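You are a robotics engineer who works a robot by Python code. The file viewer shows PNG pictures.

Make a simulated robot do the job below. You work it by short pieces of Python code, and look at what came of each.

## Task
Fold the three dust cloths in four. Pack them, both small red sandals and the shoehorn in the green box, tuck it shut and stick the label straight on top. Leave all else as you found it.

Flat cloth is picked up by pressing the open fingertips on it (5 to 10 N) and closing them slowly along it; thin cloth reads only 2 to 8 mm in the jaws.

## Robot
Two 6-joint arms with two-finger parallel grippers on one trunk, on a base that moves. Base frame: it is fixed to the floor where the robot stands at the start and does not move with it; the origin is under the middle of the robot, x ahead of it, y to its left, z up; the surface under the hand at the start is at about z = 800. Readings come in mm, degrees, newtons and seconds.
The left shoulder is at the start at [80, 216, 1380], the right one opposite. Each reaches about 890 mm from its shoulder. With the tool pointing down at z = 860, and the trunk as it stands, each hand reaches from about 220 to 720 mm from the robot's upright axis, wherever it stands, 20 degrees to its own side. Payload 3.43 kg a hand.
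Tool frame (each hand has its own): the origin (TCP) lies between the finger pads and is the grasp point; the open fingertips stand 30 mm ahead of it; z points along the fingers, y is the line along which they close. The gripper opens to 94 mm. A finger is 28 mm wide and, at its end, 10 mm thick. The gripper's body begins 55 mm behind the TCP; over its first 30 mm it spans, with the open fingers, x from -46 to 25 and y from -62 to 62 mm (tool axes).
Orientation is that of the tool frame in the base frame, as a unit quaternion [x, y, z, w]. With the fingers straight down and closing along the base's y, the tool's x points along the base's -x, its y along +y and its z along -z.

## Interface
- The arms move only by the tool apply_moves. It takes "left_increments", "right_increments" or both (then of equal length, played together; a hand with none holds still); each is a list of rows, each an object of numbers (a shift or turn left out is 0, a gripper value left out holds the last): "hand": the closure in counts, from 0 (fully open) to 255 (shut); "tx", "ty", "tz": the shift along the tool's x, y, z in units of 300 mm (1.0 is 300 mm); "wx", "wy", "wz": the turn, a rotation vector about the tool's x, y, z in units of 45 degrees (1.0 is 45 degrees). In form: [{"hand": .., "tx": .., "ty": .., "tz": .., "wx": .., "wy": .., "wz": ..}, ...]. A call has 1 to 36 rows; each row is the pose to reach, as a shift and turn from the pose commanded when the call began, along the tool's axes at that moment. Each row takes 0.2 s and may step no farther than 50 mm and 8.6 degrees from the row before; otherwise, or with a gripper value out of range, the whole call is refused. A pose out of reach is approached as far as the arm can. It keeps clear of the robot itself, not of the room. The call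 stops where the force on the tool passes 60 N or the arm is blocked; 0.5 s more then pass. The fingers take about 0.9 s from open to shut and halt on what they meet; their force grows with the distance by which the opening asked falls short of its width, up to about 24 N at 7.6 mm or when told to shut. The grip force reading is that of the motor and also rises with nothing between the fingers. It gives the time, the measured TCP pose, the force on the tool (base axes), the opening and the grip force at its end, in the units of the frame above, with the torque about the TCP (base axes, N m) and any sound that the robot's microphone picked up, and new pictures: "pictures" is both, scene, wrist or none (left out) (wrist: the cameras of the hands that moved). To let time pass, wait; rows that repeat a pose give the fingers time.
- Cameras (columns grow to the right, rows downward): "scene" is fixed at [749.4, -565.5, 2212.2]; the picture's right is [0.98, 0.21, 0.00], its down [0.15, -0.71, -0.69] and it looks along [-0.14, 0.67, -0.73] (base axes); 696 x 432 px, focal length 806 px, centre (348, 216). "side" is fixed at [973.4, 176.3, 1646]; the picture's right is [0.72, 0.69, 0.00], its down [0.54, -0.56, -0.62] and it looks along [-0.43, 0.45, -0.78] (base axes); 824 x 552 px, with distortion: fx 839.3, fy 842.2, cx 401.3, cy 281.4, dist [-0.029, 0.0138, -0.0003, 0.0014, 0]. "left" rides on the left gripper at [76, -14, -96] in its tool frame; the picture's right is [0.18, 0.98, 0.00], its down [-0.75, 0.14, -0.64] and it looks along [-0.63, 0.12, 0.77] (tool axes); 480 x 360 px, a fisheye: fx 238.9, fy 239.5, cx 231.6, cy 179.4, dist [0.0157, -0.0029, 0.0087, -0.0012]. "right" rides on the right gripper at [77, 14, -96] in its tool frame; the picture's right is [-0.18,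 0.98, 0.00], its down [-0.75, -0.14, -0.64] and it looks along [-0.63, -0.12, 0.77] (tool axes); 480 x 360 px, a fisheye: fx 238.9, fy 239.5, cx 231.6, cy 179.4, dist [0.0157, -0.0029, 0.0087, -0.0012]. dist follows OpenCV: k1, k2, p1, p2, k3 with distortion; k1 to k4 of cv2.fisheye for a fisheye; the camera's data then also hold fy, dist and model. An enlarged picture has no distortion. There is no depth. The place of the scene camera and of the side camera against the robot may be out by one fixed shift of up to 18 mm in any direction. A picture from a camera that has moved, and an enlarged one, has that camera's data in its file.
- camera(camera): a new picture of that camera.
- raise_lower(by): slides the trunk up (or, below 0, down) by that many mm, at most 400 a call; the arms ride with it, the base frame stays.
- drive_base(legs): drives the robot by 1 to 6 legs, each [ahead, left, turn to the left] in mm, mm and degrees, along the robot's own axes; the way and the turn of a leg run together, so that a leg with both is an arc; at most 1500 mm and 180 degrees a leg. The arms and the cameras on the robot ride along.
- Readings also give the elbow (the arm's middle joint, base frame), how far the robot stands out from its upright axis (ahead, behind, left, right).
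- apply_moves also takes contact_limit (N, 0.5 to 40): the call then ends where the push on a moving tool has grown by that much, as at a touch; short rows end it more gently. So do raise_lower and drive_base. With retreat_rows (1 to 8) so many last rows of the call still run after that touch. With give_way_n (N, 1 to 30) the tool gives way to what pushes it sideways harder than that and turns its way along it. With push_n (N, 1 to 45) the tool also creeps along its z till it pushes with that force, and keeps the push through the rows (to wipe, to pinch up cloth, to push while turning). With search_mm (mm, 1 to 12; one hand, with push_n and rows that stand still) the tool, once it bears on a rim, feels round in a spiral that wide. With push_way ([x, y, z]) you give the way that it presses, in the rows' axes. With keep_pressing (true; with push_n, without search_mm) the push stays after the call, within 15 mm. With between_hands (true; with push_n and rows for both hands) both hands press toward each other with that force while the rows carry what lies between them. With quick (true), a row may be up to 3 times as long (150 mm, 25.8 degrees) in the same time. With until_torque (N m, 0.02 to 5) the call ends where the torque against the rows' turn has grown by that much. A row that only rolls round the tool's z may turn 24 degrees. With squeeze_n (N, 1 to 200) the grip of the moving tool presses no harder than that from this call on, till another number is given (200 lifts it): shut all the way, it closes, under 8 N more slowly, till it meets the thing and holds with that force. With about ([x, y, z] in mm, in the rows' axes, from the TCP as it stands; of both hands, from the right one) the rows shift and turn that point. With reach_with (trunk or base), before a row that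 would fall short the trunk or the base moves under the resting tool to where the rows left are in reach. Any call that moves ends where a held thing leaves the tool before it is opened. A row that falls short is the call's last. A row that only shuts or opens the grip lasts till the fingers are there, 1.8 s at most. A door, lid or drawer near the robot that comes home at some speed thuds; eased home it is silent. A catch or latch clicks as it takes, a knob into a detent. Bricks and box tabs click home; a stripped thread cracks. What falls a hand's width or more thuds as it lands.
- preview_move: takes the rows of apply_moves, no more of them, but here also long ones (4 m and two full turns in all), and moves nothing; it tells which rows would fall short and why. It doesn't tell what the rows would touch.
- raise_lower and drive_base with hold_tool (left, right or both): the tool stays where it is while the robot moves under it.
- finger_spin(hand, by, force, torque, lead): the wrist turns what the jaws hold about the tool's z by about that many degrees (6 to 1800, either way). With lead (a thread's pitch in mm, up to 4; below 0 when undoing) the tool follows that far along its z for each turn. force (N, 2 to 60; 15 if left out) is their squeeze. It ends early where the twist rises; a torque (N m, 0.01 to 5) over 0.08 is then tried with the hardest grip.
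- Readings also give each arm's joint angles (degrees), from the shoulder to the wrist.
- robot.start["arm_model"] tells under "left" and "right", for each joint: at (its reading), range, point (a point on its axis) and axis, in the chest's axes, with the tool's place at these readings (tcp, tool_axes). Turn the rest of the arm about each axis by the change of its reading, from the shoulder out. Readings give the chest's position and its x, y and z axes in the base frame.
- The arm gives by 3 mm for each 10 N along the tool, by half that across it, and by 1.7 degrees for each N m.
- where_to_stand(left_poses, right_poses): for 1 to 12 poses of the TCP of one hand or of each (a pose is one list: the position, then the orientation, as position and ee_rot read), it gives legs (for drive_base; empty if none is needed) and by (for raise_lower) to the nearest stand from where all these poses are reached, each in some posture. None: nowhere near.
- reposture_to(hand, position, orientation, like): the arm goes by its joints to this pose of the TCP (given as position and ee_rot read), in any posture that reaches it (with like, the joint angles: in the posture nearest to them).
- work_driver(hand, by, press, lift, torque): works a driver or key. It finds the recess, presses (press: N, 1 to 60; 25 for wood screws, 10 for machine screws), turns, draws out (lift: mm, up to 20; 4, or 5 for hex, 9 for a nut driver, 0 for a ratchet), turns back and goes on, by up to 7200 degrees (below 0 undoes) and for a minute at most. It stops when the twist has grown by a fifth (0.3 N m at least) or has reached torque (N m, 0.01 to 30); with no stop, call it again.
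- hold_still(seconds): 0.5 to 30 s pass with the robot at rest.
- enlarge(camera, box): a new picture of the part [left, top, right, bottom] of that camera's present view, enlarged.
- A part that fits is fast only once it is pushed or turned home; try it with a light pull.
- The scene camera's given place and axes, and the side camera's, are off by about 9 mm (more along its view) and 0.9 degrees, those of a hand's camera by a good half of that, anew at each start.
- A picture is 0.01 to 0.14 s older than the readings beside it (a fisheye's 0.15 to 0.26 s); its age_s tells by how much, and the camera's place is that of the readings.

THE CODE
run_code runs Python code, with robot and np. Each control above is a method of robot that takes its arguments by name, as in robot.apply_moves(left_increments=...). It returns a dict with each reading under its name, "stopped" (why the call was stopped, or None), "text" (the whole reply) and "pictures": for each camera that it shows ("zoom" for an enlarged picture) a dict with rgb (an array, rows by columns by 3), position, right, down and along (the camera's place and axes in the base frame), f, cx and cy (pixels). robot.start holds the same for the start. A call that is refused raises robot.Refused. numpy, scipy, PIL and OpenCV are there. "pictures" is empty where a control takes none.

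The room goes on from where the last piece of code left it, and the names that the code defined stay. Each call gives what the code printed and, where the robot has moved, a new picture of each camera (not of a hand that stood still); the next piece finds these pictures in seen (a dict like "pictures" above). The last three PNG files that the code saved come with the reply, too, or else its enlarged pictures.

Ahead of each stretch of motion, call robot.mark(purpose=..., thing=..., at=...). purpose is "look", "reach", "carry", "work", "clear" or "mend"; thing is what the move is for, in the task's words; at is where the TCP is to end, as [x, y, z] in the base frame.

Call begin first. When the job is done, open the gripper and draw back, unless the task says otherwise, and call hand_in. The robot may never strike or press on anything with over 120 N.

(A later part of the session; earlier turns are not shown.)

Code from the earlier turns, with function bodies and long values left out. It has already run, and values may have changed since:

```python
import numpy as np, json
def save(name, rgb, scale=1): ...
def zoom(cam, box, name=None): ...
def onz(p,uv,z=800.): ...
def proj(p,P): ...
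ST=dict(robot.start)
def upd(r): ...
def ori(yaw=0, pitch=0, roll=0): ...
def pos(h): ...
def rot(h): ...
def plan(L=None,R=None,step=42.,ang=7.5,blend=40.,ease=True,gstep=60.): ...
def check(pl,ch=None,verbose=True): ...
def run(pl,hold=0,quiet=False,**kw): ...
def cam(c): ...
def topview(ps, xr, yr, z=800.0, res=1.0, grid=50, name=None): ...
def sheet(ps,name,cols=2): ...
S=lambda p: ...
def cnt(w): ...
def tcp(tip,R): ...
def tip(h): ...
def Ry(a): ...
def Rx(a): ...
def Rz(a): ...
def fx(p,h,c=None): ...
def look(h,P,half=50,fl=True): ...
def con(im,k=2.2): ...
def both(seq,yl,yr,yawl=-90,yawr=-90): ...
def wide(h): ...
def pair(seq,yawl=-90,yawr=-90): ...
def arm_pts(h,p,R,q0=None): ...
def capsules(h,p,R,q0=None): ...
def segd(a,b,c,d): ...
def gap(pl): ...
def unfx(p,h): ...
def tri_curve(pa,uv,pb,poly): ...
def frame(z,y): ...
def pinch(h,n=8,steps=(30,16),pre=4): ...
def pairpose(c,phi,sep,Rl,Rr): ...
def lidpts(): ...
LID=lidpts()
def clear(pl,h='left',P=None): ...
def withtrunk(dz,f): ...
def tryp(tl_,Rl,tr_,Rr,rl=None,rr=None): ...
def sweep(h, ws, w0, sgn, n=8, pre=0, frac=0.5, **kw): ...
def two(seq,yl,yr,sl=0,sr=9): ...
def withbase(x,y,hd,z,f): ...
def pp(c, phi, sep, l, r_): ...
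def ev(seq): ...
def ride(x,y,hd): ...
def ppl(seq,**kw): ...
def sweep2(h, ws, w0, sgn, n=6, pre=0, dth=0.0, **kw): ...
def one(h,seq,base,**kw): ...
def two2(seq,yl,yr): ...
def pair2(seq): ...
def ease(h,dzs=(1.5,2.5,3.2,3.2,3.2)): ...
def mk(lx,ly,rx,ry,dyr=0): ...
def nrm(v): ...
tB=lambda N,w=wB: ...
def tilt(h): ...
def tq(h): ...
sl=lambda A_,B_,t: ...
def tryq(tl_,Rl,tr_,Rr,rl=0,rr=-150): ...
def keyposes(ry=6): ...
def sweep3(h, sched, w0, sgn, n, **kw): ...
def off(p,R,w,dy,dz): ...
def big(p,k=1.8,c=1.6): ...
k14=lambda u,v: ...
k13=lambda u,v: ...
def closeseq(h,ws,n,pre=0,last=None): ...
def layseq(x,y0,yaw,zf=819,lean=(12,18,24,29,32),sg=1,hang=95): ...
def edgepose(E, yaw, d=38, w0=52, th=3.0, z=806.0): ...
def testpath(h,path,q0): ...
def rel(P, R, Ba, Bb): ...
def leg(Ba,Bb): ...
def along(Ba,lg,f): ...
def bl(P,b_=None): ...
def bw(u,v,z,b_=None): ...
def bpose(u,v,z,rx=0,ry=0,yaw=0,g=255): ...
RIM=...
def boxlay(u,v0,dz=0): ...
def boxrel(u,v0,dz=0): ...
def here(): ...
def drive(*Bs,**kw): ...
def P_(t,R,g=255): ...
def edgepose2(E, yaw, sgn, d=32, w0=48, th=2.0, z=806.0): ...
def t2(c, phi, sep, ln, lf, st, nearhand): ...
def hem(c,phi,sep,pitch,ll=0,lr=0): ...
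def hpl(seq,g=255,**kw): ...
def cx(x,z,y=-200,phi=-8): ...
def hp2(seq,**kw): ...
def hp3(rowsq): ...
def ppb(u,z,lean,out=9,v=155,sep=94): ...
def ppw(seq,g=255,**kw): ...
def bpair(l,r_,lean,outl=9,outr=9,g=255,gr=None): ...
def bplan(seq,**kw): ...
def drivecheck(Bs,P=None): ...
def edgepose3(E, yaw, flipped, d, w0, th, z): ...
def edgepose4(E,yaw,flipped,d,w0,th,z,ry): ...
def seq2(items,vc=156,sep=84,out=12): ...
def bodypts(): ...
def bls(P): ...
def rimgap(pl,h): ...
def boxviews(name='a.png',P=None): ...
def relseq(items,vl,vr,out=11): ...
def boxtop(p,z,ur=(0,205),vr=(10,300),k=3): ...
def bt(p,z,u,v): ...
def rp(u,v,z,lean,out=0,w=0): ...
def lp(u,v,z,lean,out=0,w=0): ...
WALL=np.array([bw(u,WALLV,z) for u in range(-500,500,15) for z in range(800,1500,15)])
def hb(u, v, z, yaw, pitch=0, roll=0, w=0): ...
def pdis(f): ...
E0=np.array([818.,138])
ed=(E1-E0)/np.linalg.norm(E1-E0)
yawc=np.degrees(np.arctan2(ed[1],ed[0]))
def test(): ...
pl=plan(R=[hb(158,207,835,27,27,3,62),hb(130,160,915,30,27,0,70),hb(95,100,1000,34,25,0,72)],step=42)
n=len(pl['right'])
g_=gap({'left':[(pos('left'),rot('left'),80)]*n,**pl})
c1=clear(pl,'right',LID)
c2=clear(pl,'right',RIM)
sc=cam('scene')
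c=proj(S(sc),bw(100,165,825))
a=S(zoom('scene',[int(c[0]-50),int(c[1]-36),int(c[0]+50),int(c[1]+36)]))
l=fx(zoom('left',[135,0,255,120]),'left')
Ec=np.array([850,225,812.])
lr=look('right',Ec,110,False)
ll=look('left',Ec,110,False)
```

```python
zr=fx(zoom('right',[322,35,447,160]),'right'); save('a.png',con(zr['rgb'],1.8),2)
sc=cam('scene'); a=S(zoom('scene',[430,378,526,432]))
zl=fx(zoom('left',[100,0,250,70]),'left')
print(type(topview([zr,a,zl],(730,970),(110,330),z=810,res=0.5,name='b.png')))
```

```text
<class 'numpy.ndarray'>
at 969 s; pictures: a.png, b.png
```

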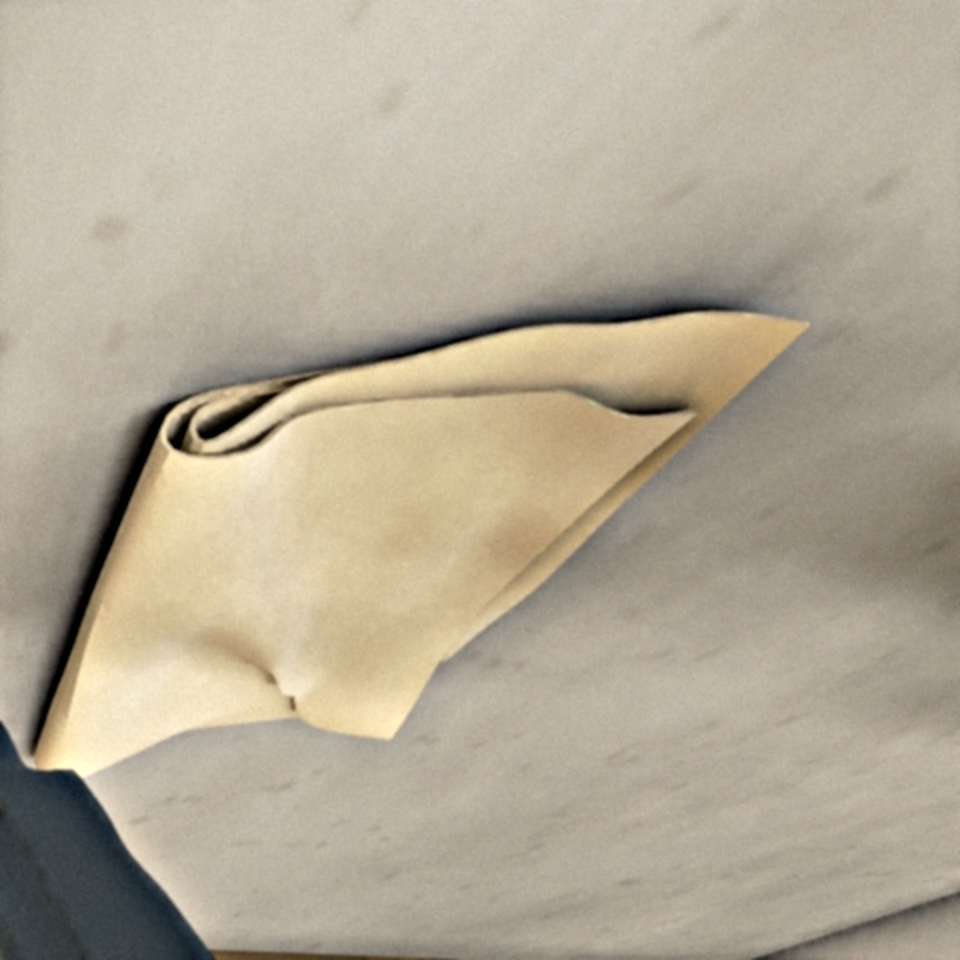

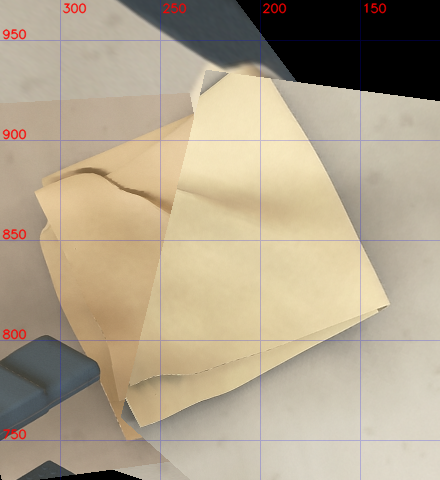

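```python
E0=np.array([818.,137]); yawc=28.0; ed=np.array([np.cos(np.radians(yawc)),np.sin(np.radians(yawc))]); nn=np.array([-ed[1],ed[0]])
tR,RR=edgepose4(E0+ed*27,yawc,False,55,72,2.2,808,0)
wait=P_(np.array([728,245,1003.]),Rz(6)@Ry(34)@ori(-140-6),cnt(66))
mid=P_(np.array([742,222,1005.]),Rz(6)@Ry(35)@ori(-128-6),cnt(66))
pl=plan(L=[mid,wait],R=[P_(tR+np.array([2,-40,70]),Rz(yawc)@Rx(6)@Ry(6)@ori(0),cnt(72)),P_(tR+np.array([0,0,24]),RR,cnt(72))],step=38)
check(pl); g_=gap(pl); c1=clear(pl,'left',LID)
assert g_>10 and c1>30
robot.mark(purpose='reach',thing='cream dust cloth',at=[float(x) for x in tcp(tR,RR)])
r=run(pl,hold=1)
zr=fx(zoom('right',[130,20,350,240]),'right')
pin=tR+RR@np.array([0,36.,0]); sw=tR-RR@np.array([0,36.,0])
import cv2
def marks(p,pts,k=2,c=1.6):
    im=np.ascontiguousarray(cv2.resize(con(p['rgb'],c),None,fx=k,fy=k,interpolation=cv2.INTER_CUBIC))
    for P in pts:
        q=proj(p,np.array(P,float))*k; cv2.circle(im,(int(q[0]),int(q[1])),4,(255,0,0),-1)
    return im
def foot(t,R,w): return [t+R@np.array([sx,sy*(w/2+o),0.]) for sx in(-14,14) for sy in(-1,1) for o in (0,10)]
save('a.png',marks(zr,foot(tR-np.array([0,0,2]),RR,72)))
```

```text
left 7 rows; worst ik err 0.0 
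   qmin [  -9.6    -0.41    0.    136.86   -6.13 -110.94 -142.4 ] qmax [  -3.45    5.4     0.    144.56   17.92 -109.3  -109.05] 
   qend [  -5.19   -0.41    0.    144.56   -3.44 -110.25 -142.4 ]
right 7 rows; worst ik err 0.0 
   qmin [ -33.08   14.93    0.     58.35    0.82 -104.57    0.34] qmax [-21.04  38.52   0.   109.91   4.82 -96.46  10.75] 
   qend [-33.08  38.52   0.    58.35   2.17 -96.46  10.75]
least gap between arms 49 (parts 4,1) at row 6
left arm to obstacle: 44 (part 6, row 0)
t=971.4 stopped=None
  left [710.7, 243.2, 1027.4] F [1.1, 0.0, 1.1] open 63.9 grip 0.1
  right [832.9, 165.2, 860.0] F [-0.3, -1.9, 1.7] open 71.4 grip 0.1
at 971 s; pictures: scene, right, left, side, a.png
```

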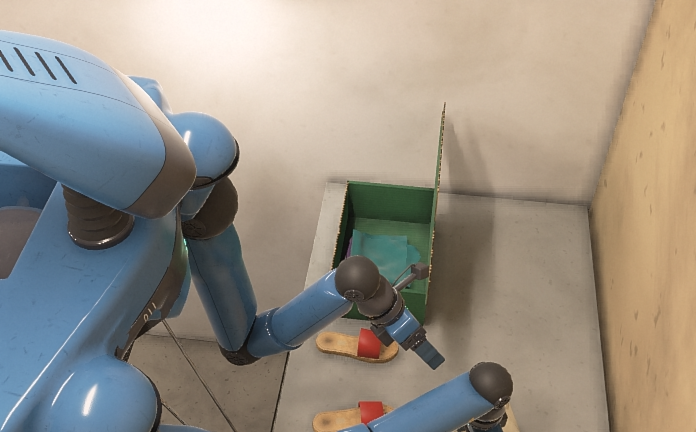

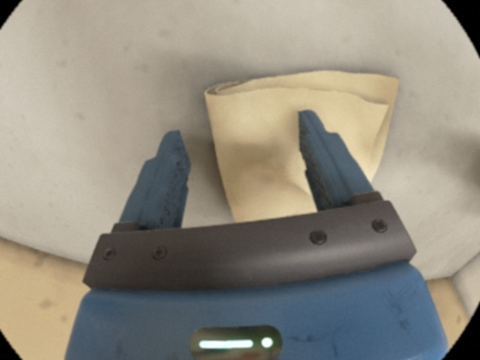

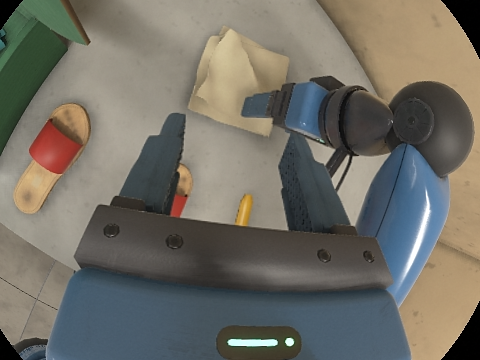

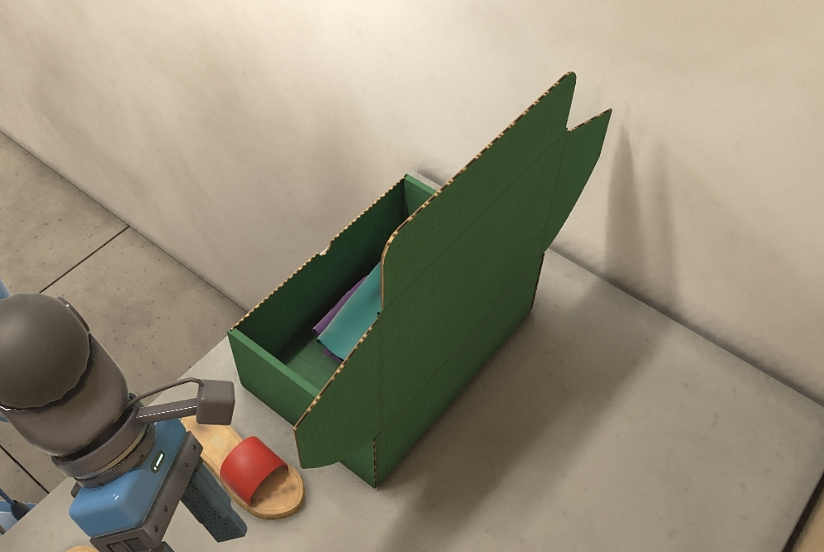

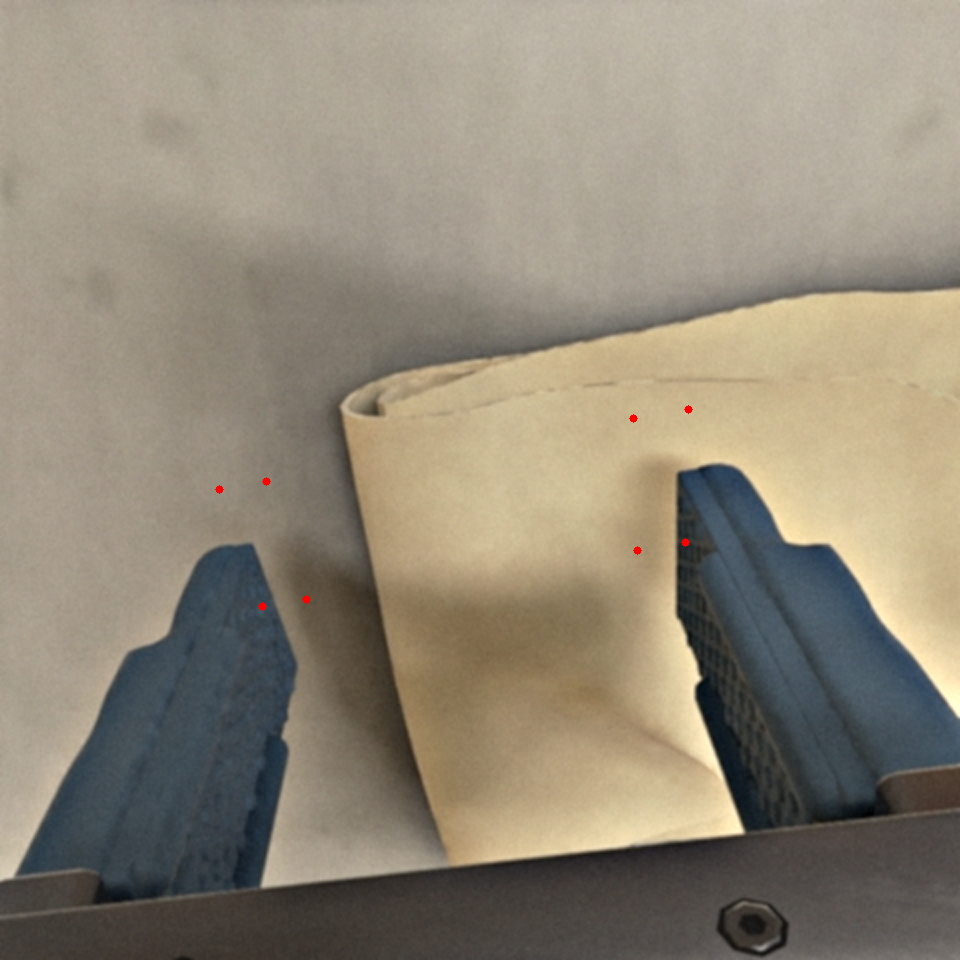

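```python
zl0=fx(zoom('left',[175,18,305,148]),'left'); save('b.png',con(zl0['rgb'],1.6),2)
robot.mark(purpose='reach',thing='cream dust cloth',at=[float(x) for x in tcp(tR,RR)])
r=run({'right':[P_(tR+np.array([0,0,10]),RR,cnt(72)),P_(tR+np.array([0,0,2]),RR,cnt(72)),P_(tR,RR,cnt(72))]})
p0,R0=pos('right'),rot('right')
r=run({'right':[(p0,R0,cnt(72))]*3},push_n=8)
print(tip('right'),tilt('right'),tq('right'))
sched=[(w,min(7,np.degrees(np.arcsin(2.8/w)))) for w in (68,63,58,53,48,43,38,33,28,23,18,12)]
r=sweep3('right',sched,72,1,9)
zr=fx(zoom('right',[130,20,350,240]),'right'); zl=fx(zoom('left',[175,18,305,148]),'left')
sheet([zr,zl],'a.png')
```

```text
t=972.3 stopped=None
  left [711.0, 243.4, 1027.2] F [1.0, 0.1, 1.2] open 63.9 grip 0.1
  right [833.5, 165.6, 836.4] F [1.3, 0.2, 1.2] open 71.4 grip 0.2
t=973.1 stopped=None
  left [710.7, 243.1, 1027.4] F [0.7, 0.6, 1.7] open 63.9 grip 0.0
  right [833.8, 165.7, 833.5] F [-0.1, -0.9, 5.7] open 71.1 grip 0.0
[833.19 166.91 803.53] 2.5836203560975757 [-0.3  -0.03  0.07]
t=976.6 stopped=stopped in row 12 (right hand): the held thing left the tool; the commanded pose is now the measured one
  left [710.9, 243.4, 1027.3] F [0.9, -0.9, 2.2] open 63.9 grip 0.1
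  right [822.4, 190.7, 834.9] F [0.2, -1.1, 2.2] open 12.3 grip 1.1
  tip [820.9  194.03 805.12] tilt 6.98 [-0.11 -0.24  0.28]
at 977 s; pictures: scene, right, side, b.png, a.png
```

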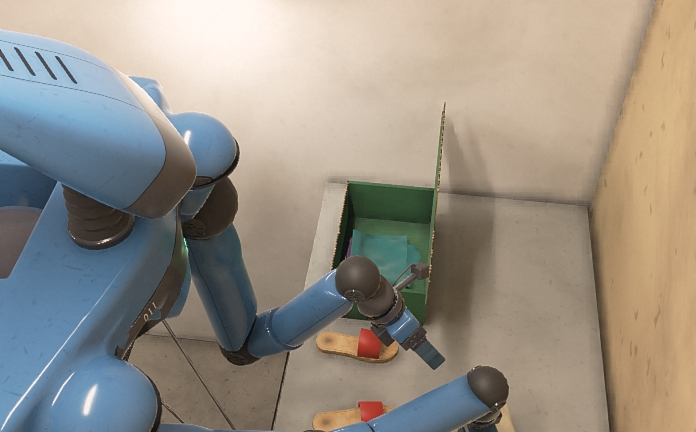

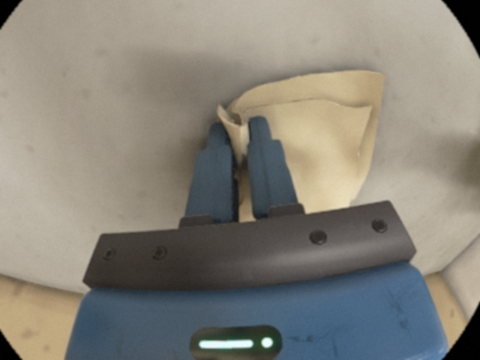

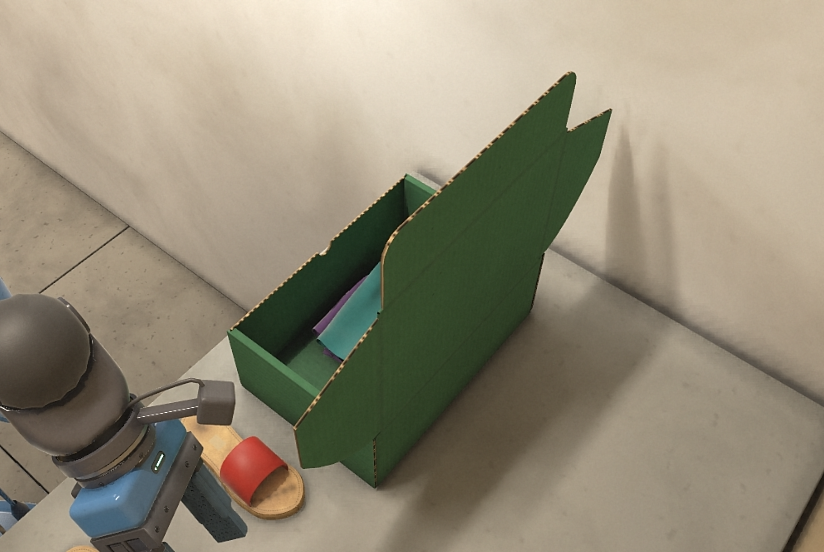

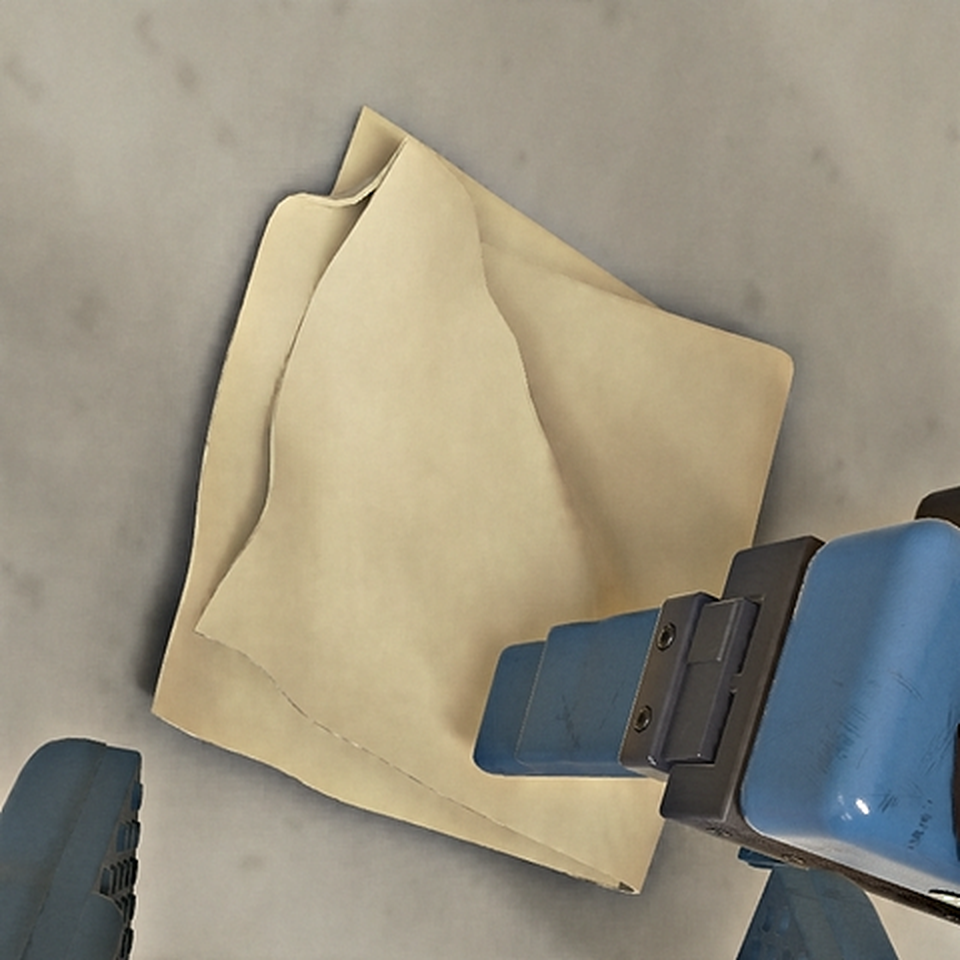

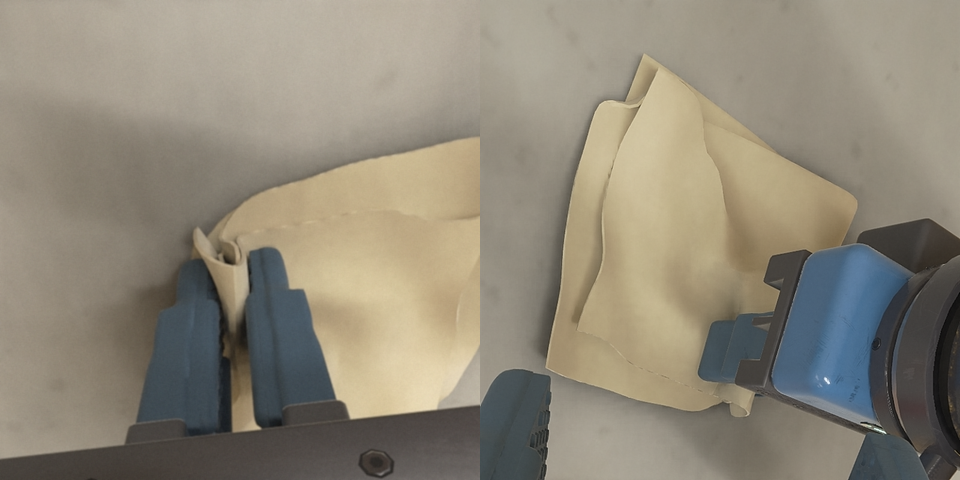

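```python
z1=zoom('right',[200,90,280,170]); z2=zoom('left',[215,95,275,155])
save('a.png',np.hstack([cv2.resize(con(z['rgb'],1.8),(800,800),interpolation=cv2.INTER_CUBIC) for z in (z1,z2)]))
```

```text
at 977 s; pictures: a.png
```

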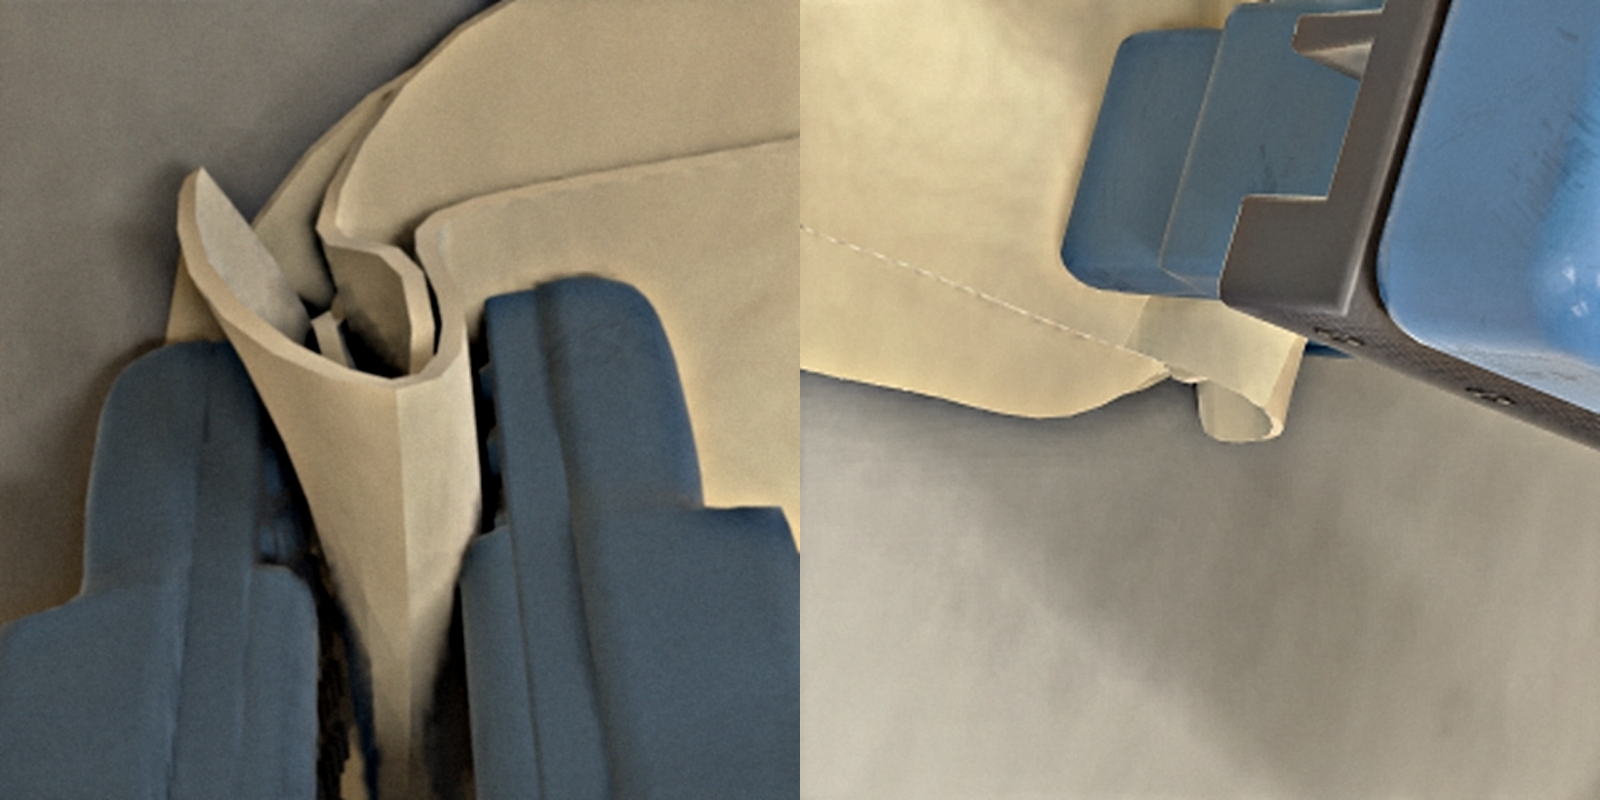

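```python
p0,R0=pos('right'),rot('right')
r=run({'right':[(p0,R0,255)]},push_n=5)
print(tip('right'),ST['right_opening'])
assert ST['right_opening']>5.5
t0=tip('right')
tR2=t0+np.r_[-nn*6,9]; RR2=Rz(yawc)@Rx(32)@Ry(8)@ori(0)
pl=plan(R=[P_(t0+np.r_[-nn*1,4],Rz(yawc)@Rx(13)@Ry(2)@ori(0),255),P_(tR2,RR2,255)],step=20,ang=6)
check(pl)
r=run(pl,hold=1)
zl=fx(zoom('left',[175,18,305,148]),'left'); zr=fx(zoom('right',[130,20,350,240]),'right')
sheet([zr,zl],'a.png')
topview([zl],(730,970),(110,330),z=810,res=0.4,name='b.png');
```

```text
t=977.3 stopped=None
  left [710.7, 243.1, 1027.4] F [0.8, -1.0, 2.1] open 63.9 grip 0.0
  right [822.6, 190.7, 834.6] F [0.0, -2.5, 4.9] open 8.4 grip 14.2
[821.16 194.05 804.82] 8.4
right 6 rows; worst ik err 0.0 
   qmin [-33.09  30.57   0.    53.72   9.12 -89.19   2.88] qmax [-24.11  38.34   0.    62.37  31.6  -83.73  10.87] 
   qend [-24.11  30.57   0.    62.37  31.6  -83.73   2.88]
t=979.1 stopped=None
  left [711.0, 243.4, 1027.2] F [0.8, -0.9, 2.1] open 63.9 grip 0.0
  right [827.7, 173.4, 837.5] F [-0.8, -0.7, 0.7] open 7.8 grip 13.0
at 979 s; pictures: scene, right, side, a.png, b.png
```

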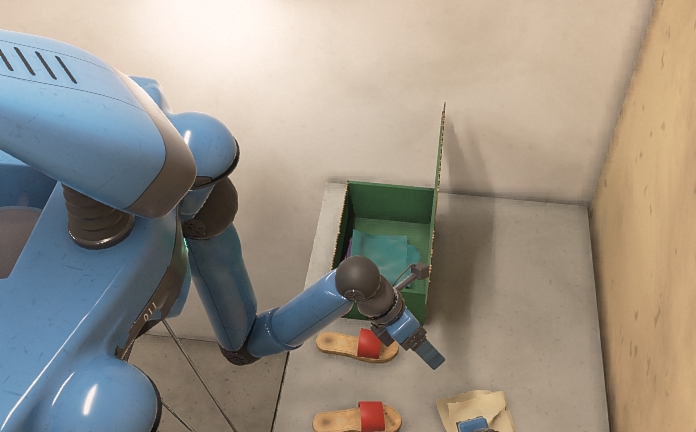

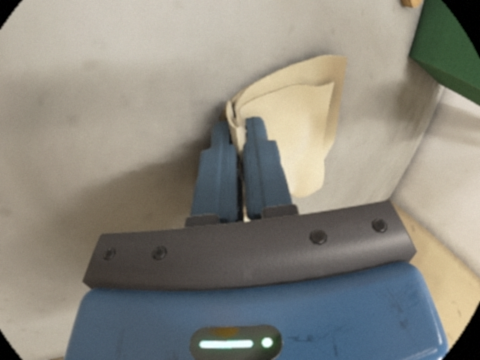

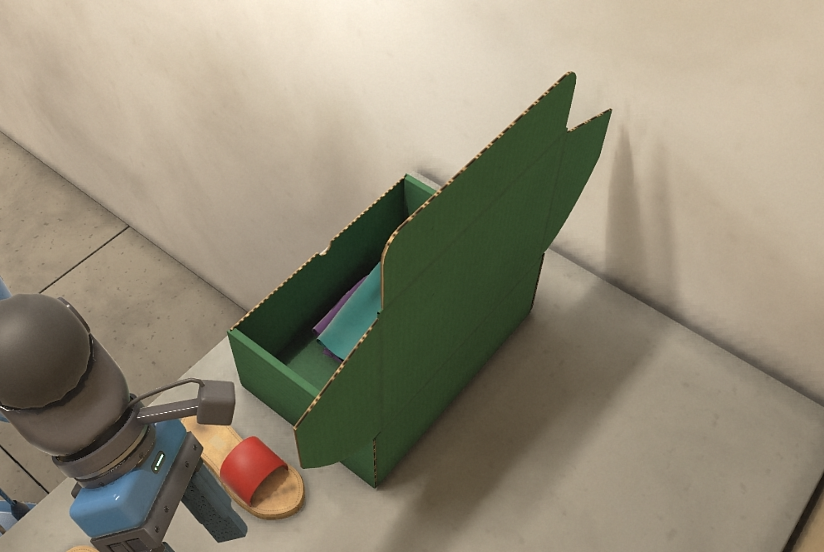

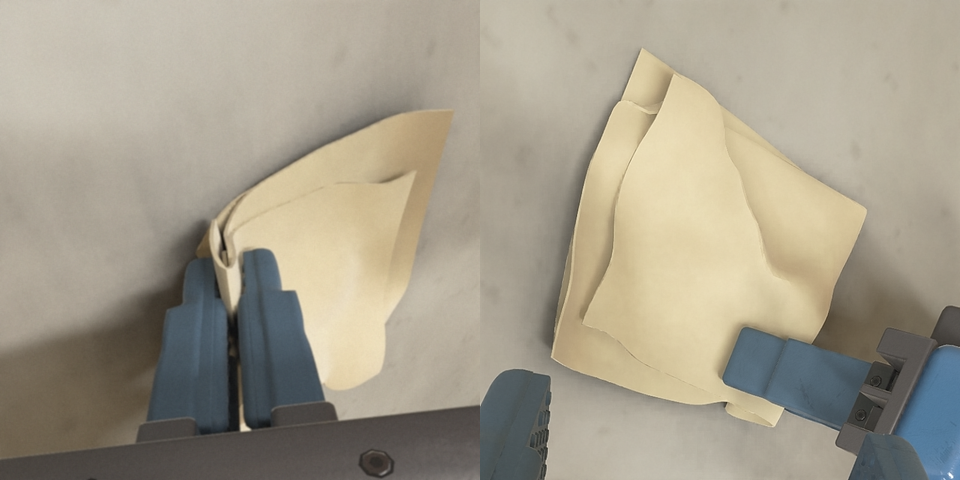

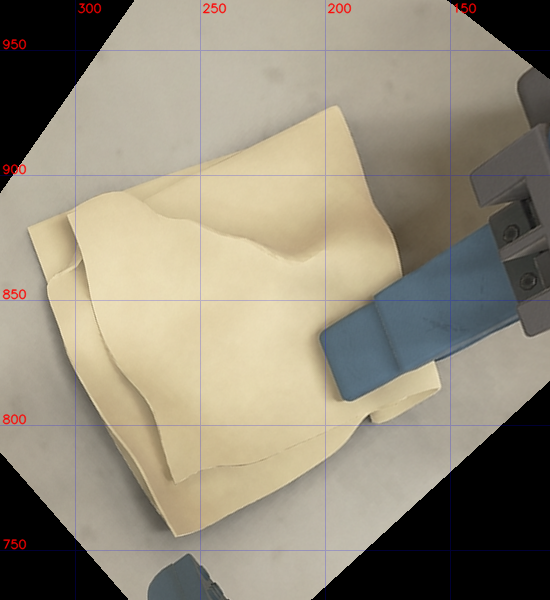

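```python
tRn=tip('right'); print(tRn)
for ryR,rxR,ryL in [(8,32,0),(14,32,0),(16,34,-2),(18,36,-2),(20,36,0)]:
    RR3=Rz(yawc)@Rx(rxR)@Ry(ryR)@ori(0)
    out=[]
    for w0,th in ((66,2.4),(36,4.5),(10,7)):
        tL,RL=edgepose4(E0+ed*109,yawc,True,50,w0,th,805,ryL)
        out.append(P_(tL,RL,80))
    pl={'left':out,'right':[P_(tRn,RR3,255)]*3}
    print(ryR,rxR,ryL,end=' '); gap(pl)
check(pl); clear(pl,'left',LID)
```

```text
[823.91 189.19 812.27]
8 32 0 least gap between arms -14 (parts 5,5) at row 0
14 32 0 least gap between arms -3 (parts 5,5) at row 0
16 34 -2 least gap between arms 5 (parts 5,5) at row 0
18 36 -2 least gap between arms 9 (parts 5,5) at row 0
20 36 0 least gap between arms 9 (parts 5,5) at row 0
left 3 rows; worst ik err 0.0 
   qmin [  -9.04   35.56    0.     56.9    -6.07  -97.72 -149.8 ] qmax [  -8.24   36.61    0.     58.61   -2.06  -94.76 -148.52] 
   qend [  -8.24   35.56    0.     58.61   -6.07  -97.72 -149.8 ]
right 3 rows; worst ik err 0.0 
   qmin [-23.53  21.56   0.    73.22  34.79 -73.35   3.73] qmax [-23.53  21.56   0.    73.22  34.79 -73.35   3.73] 
   qend [-23.53  21.56   0.    73.22  34.79 -73.35   3.73]
left arm to obstacle: 84 (part 1, row 2)
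at 979 s; pictures: none, as the robot has not moved
```

```python
RR3=Rz(yawc)@Rx(34)@Ry(16)@ori(0); tR3=tRn+np.array([0,0,2.5])
tL,RL=edgepose4(E0+ed*109,yawc,True,50,66,2.4,808,-2)
pl=plan(L=[P_(np.array([835,252,945.]),Rz(6)@Ry(16)@ori(-147-6),cnt(66)),P_(tL+np.array([-4,10,62]),Rz(yawc)@Rx(-2)@Ry(-1)@ori(180),cnt(66)),P_(tL+np.array([0,0,30]),RL,cnt(66))],R=[P_(tR3,RR3,255)]*3,step=38)
check(pl); g_=gap(pl); c1=clear(pl,'left',LID)
assert g_>3 and c1>25
robot.mark(purpose='reach',thing='cream dust cloth',at=[float(x) for x in tcp(tL,RL)])
r=run(pl,hold=1)
zl=fx(zoom('left',[130,20,350,240]),'left')
save('a.png',marks(zl,foot(tL-np.array([0,0,2]),RL,66)))
```

```text
left 9 rows; worst ik err 0.0 
   qmin [  -8.61    2.18    0.     60.24   -2.93 -113.83 -150.31] qmax [  -3.69   38.04    0.    140.6     1.87 -101.23 -143.66] 
   qend [  -8.61   38.04    0.     60.24   -1.04 -101.23 -148.93]
right 9 rows; worst ik err 0.0 
   qmin [-24.11  24.36   0.    63.32  31.75 -82.96   2.98] qmax [-23.9   29.8    0.    70.88  32.93 -77.65   4.11] 
   qend [-23.9   24.36   0.    70.88  32.93 -77.65   4.11]
least gap between arms 13 (parts 5,5) at row 8
left arm to obstacle: 39 (part 4, row 1)
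t=981.3 stopped=None
  left [907.4, 203.0, 867.2] F [1.5, -0.1, 1.5] open 63.9 grip 0.1
  right [823.4, 170.7, 838.5] F [0.1, 0.3, -0.5] open 7.8 grip 12.2
at 981 s; pictures: scene, right, left, side, a.png
```

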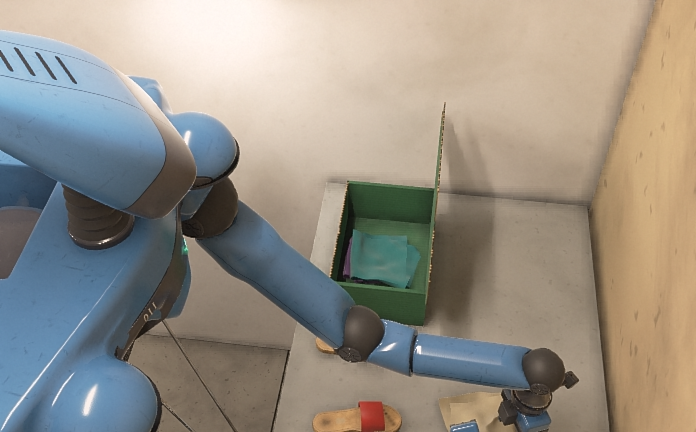

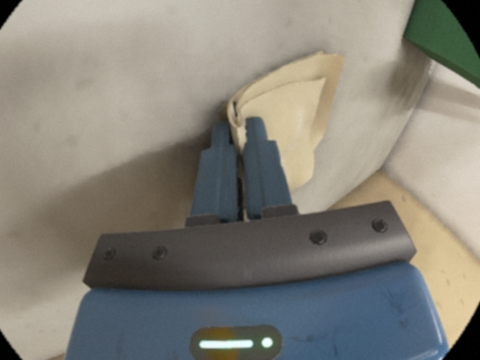

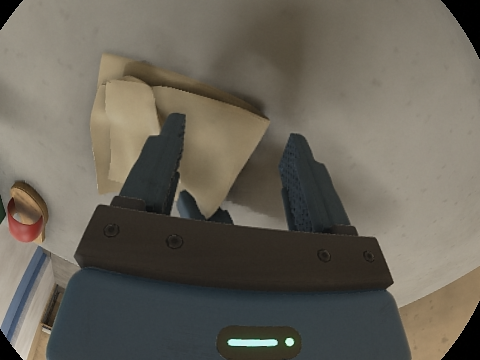

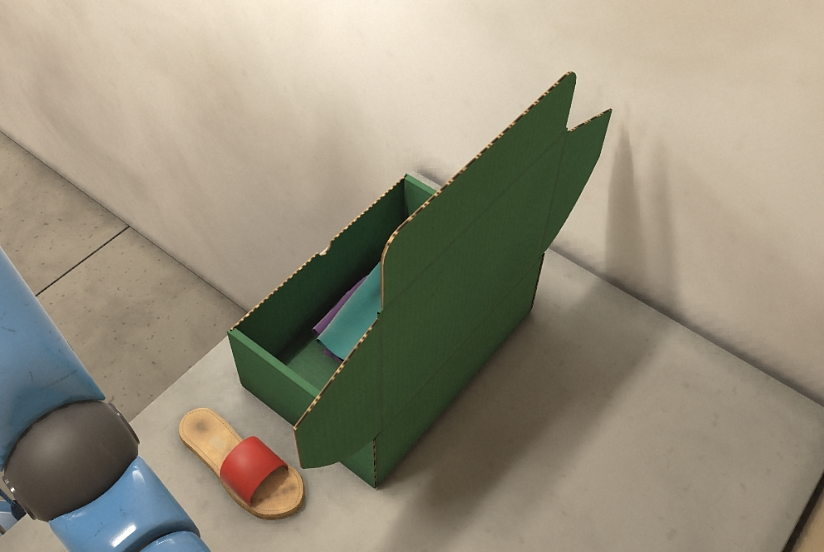

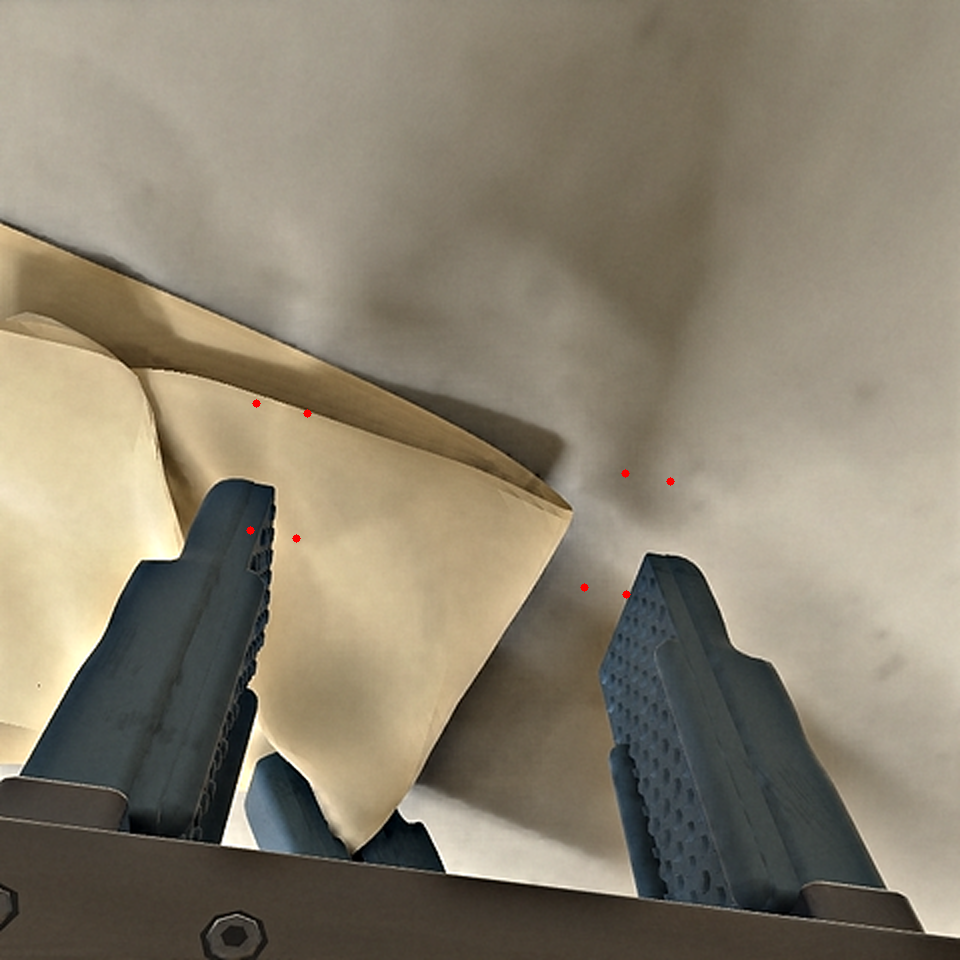

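```python
def sn(P): return np.round([(P[:2]-E0)@ed,(P[:2]-E0)@nn,P[2]],1)
for uv in [(286,255.5),(153,207),(153,178),(230,350)]:
    print(uv,[sn(onz(zl,uv,z)) for z in (803,810,817,824)])
print(sn(onz(zl,(282,217),800)))
print([sn(p) for p in foot(tL,RL,66)])
```

```text
(286, 255.5) [array([112.5,  -7.7, 803. ]), array([116. ,  -6.1, 810. ]), array([119.5,  -4.6, 817. ]), array([122.9,  -3. , 824. ])]
(153, 207) [array([121.8,  50.6, 803. ]), array([124.8,  49.6, 810. ]), array([127.9,  48.6, 817. ]), array([131. ,  47.6, 824. ])]
(153, 178) [array([133.1,  51.4, 803. ]), array([135.7,  50.4, 810. ]), array([138.2,  49.4, 817. ]), array([140.8,  48.4, 824. ])]
(230, 350) [array([ 54.3,   4.8, 803. ]), array([ 60.3,   5.8, 810. ]), array([ 66.3,   6.8, 817. ]), array([ 72.3,   7.8, 824. ])]
[127.3  -1.7 800. ]
[array([ 95. ,  50. , 808.5]), array([ 95. ,  60. , 808.9]), array([ 95. , -16. , 805.7]), array([ 95. , -26. , 805.3]), array([123. ,  50. , 807.5]), array([123. ,  60. , 807.9]), array([123. , -15.9, 804.7]), array([123. , -25.9, 804.3])]
at 981 s; pictures: none, as the robot has not moved
```

```python
tL,RL=edgepose4(E0+ed*107.5,yawc,True,48,64,2.4,808,-2)
pl={'left':[P_(tL+np.array([0,0,14]),RL,cnt(64)),P_(tL+np.array([0,0,3]),RL,cnt(64)),P_(tL,RL,cnt(64))]}
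g_=gap({**pl,'right':[(pos('right'),rot('right'),255)]*3}); assert g_>2
r=run(pl)
p0,R0=pos('left'),rot('left')
r=run({'left':[(p0,R0,cnt(64))]*3},push_n=8)
print(tip('left'),tilt('left'),tq('left'))
sched=[(w,min(7,np.degrees(np.arcsin(2.8/w)))) for w in (60,55,50,45,40,35,30,25,20,16,12)]
r=sweep3('left',sched,64,-1,9)
z1=zoom('left',[185,70,295,180]); z2=zoom('right',[200,40,360,200])
save('a.png',np.hstack([cv2.resize(con(z['rgb'],1.6),(800,800),interpolation=cv2.INTER_CUBIC) for z in (z1,z2)]))
```

```text
least gap between arms 4 (parts 5,5) at row 2
t=982.2 stopped=None
  left [907.0, 200.2, 835.6] F [1.9, 0.0, 1.4] open 63.9 grip 0.2
  right [823.6, 170.7, 838.3] F [0.1, 0.3, -0.7] open 7.8 grip 12.3
t=983.0 stopped=None
  left [907.0, 200.8, 832.5] F [-0.3, 1.7, 5.3] open 63.6 grip 0.0
  right [823.3, 170.6, 838.5] F [0.4, 0.4, -1.0] open 7.8 grip 12.1
[905.5  201.35 802.54] -2.2790153736914305 [-0.09 -0.43  0.01]
t=985.6 stopped=None
  left [896.6, 220.6, 833.0] F [0.4, -3.3, 9.3] open 13.8 grip 7.1
  right [823.1, 170.7, 838.7] F [0.6, 0.9, -0.9] open 7.8 grip 13.6
  tip [894.02 223.54 803.26] tilt -7.28 [0.11 0.02 0.04]
at 986 s; pictures: scene, left, side, a.png
```

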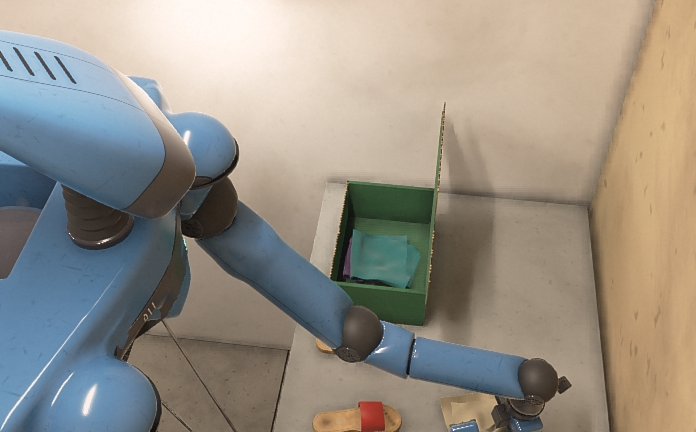

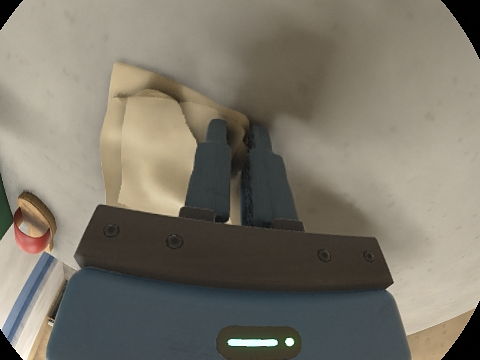

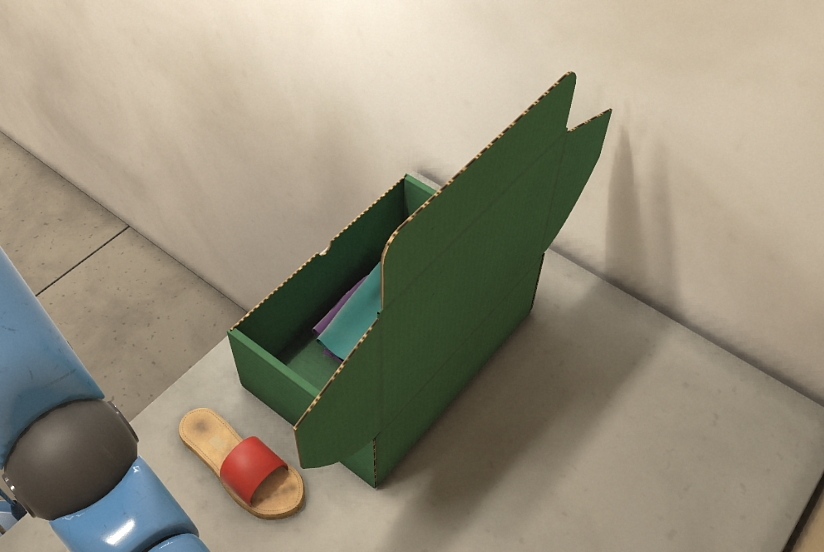

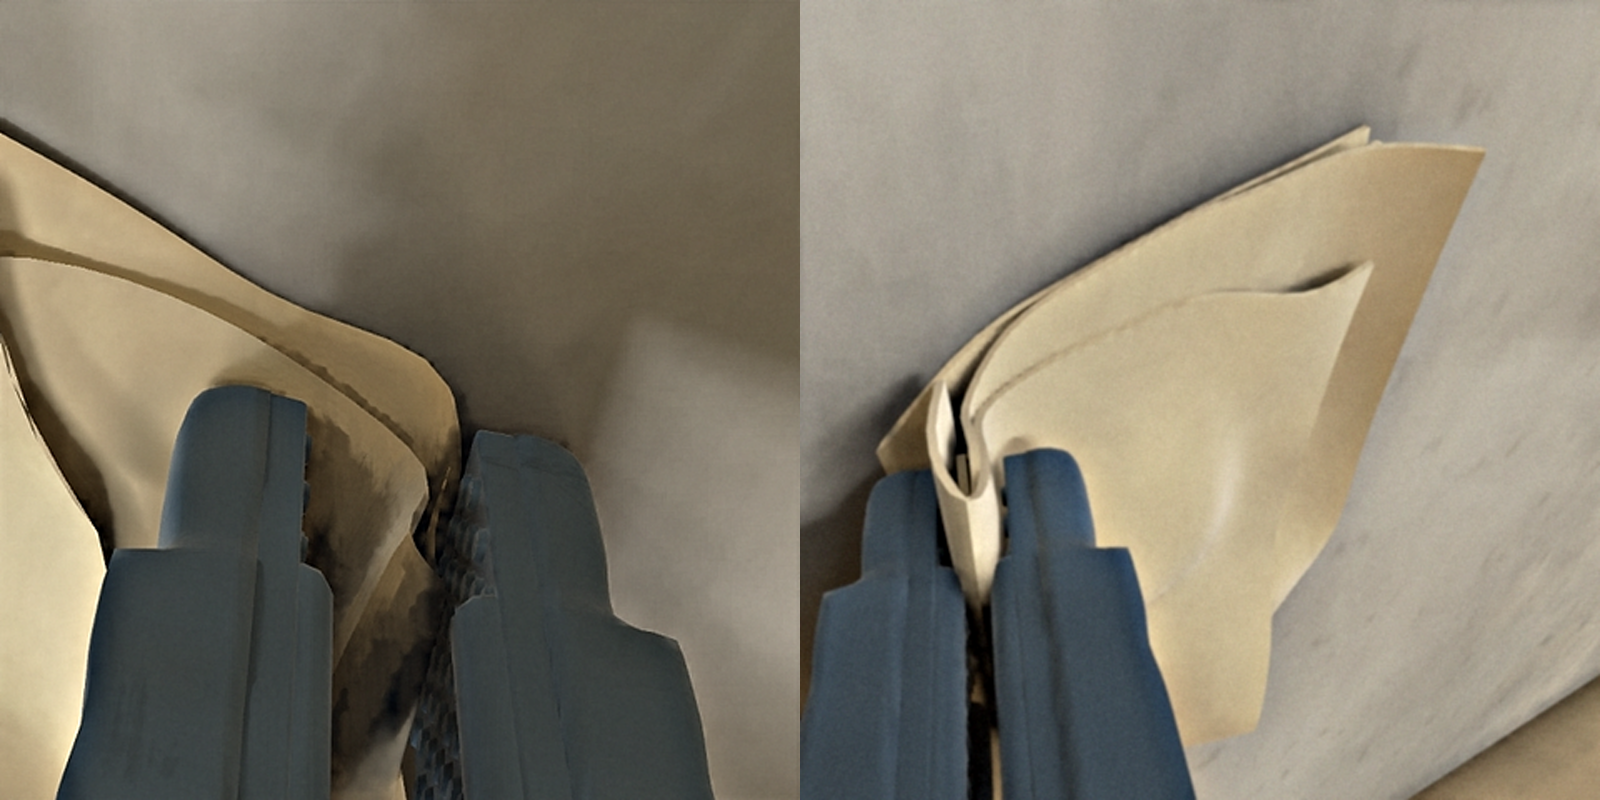

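```python
z1=zoom('left',[205,105,275,215])
im=z1['rgb'].astype(float); im=(255*(im/255)**0.5).clip(0,255).astype(np.uint8)
save('a.png',con(im,2.0),2)
```

```text
at 986 s; pictures: a.png
```

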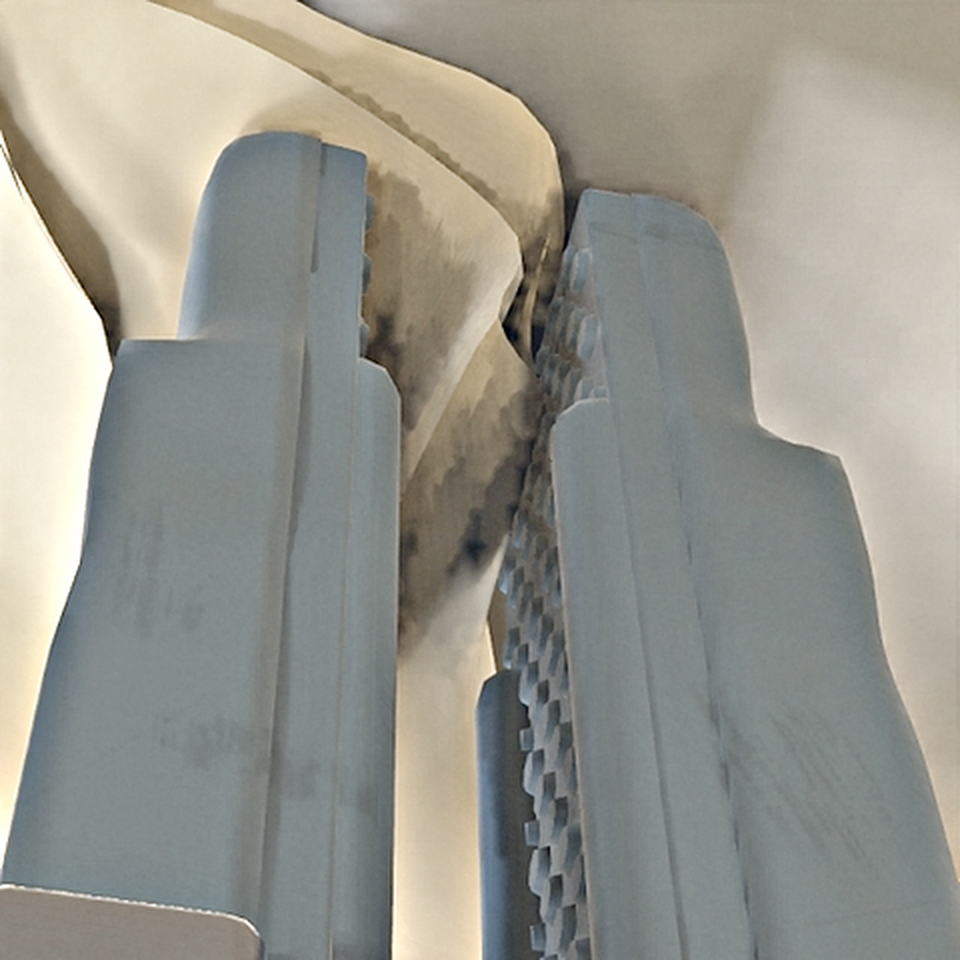

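```python
robot.mark(purpose='mend',thing='cream dust cloth (closed corner rolled under)',at=[float(x) for x in tcp(tL,RL)])
sched=[(w,min(7,np.degrees(np.arcsin(2.8/w)))) for w in (20,28,36,44,52,60)]
r=sweep3('left',sched,13.8,-1,0)
z1=zoom('left',[170,60,320,210])
im=z1['rgb'].astype(float); im=(255*(im/255)**0.7).clip(0,255).astype(np.uint8)
save('a.png',con(im,1.6),2)
```

```text
t=987.0 stopped=None
  left [904.2, 206.7, 832.7] F [-2.3, 5.5, 9.4] open 58.5 grip 0.1
  right [822.7, 171.0, 838.8] F [0.5, -0.9, -1.1] open 7.8 grip 13.1
  tip [902.74 207.57 802.75] tilt -2.78 [ 0.16 -0.29 -0.02]
at 987 s; pictures: scene, left, side, a.png
```

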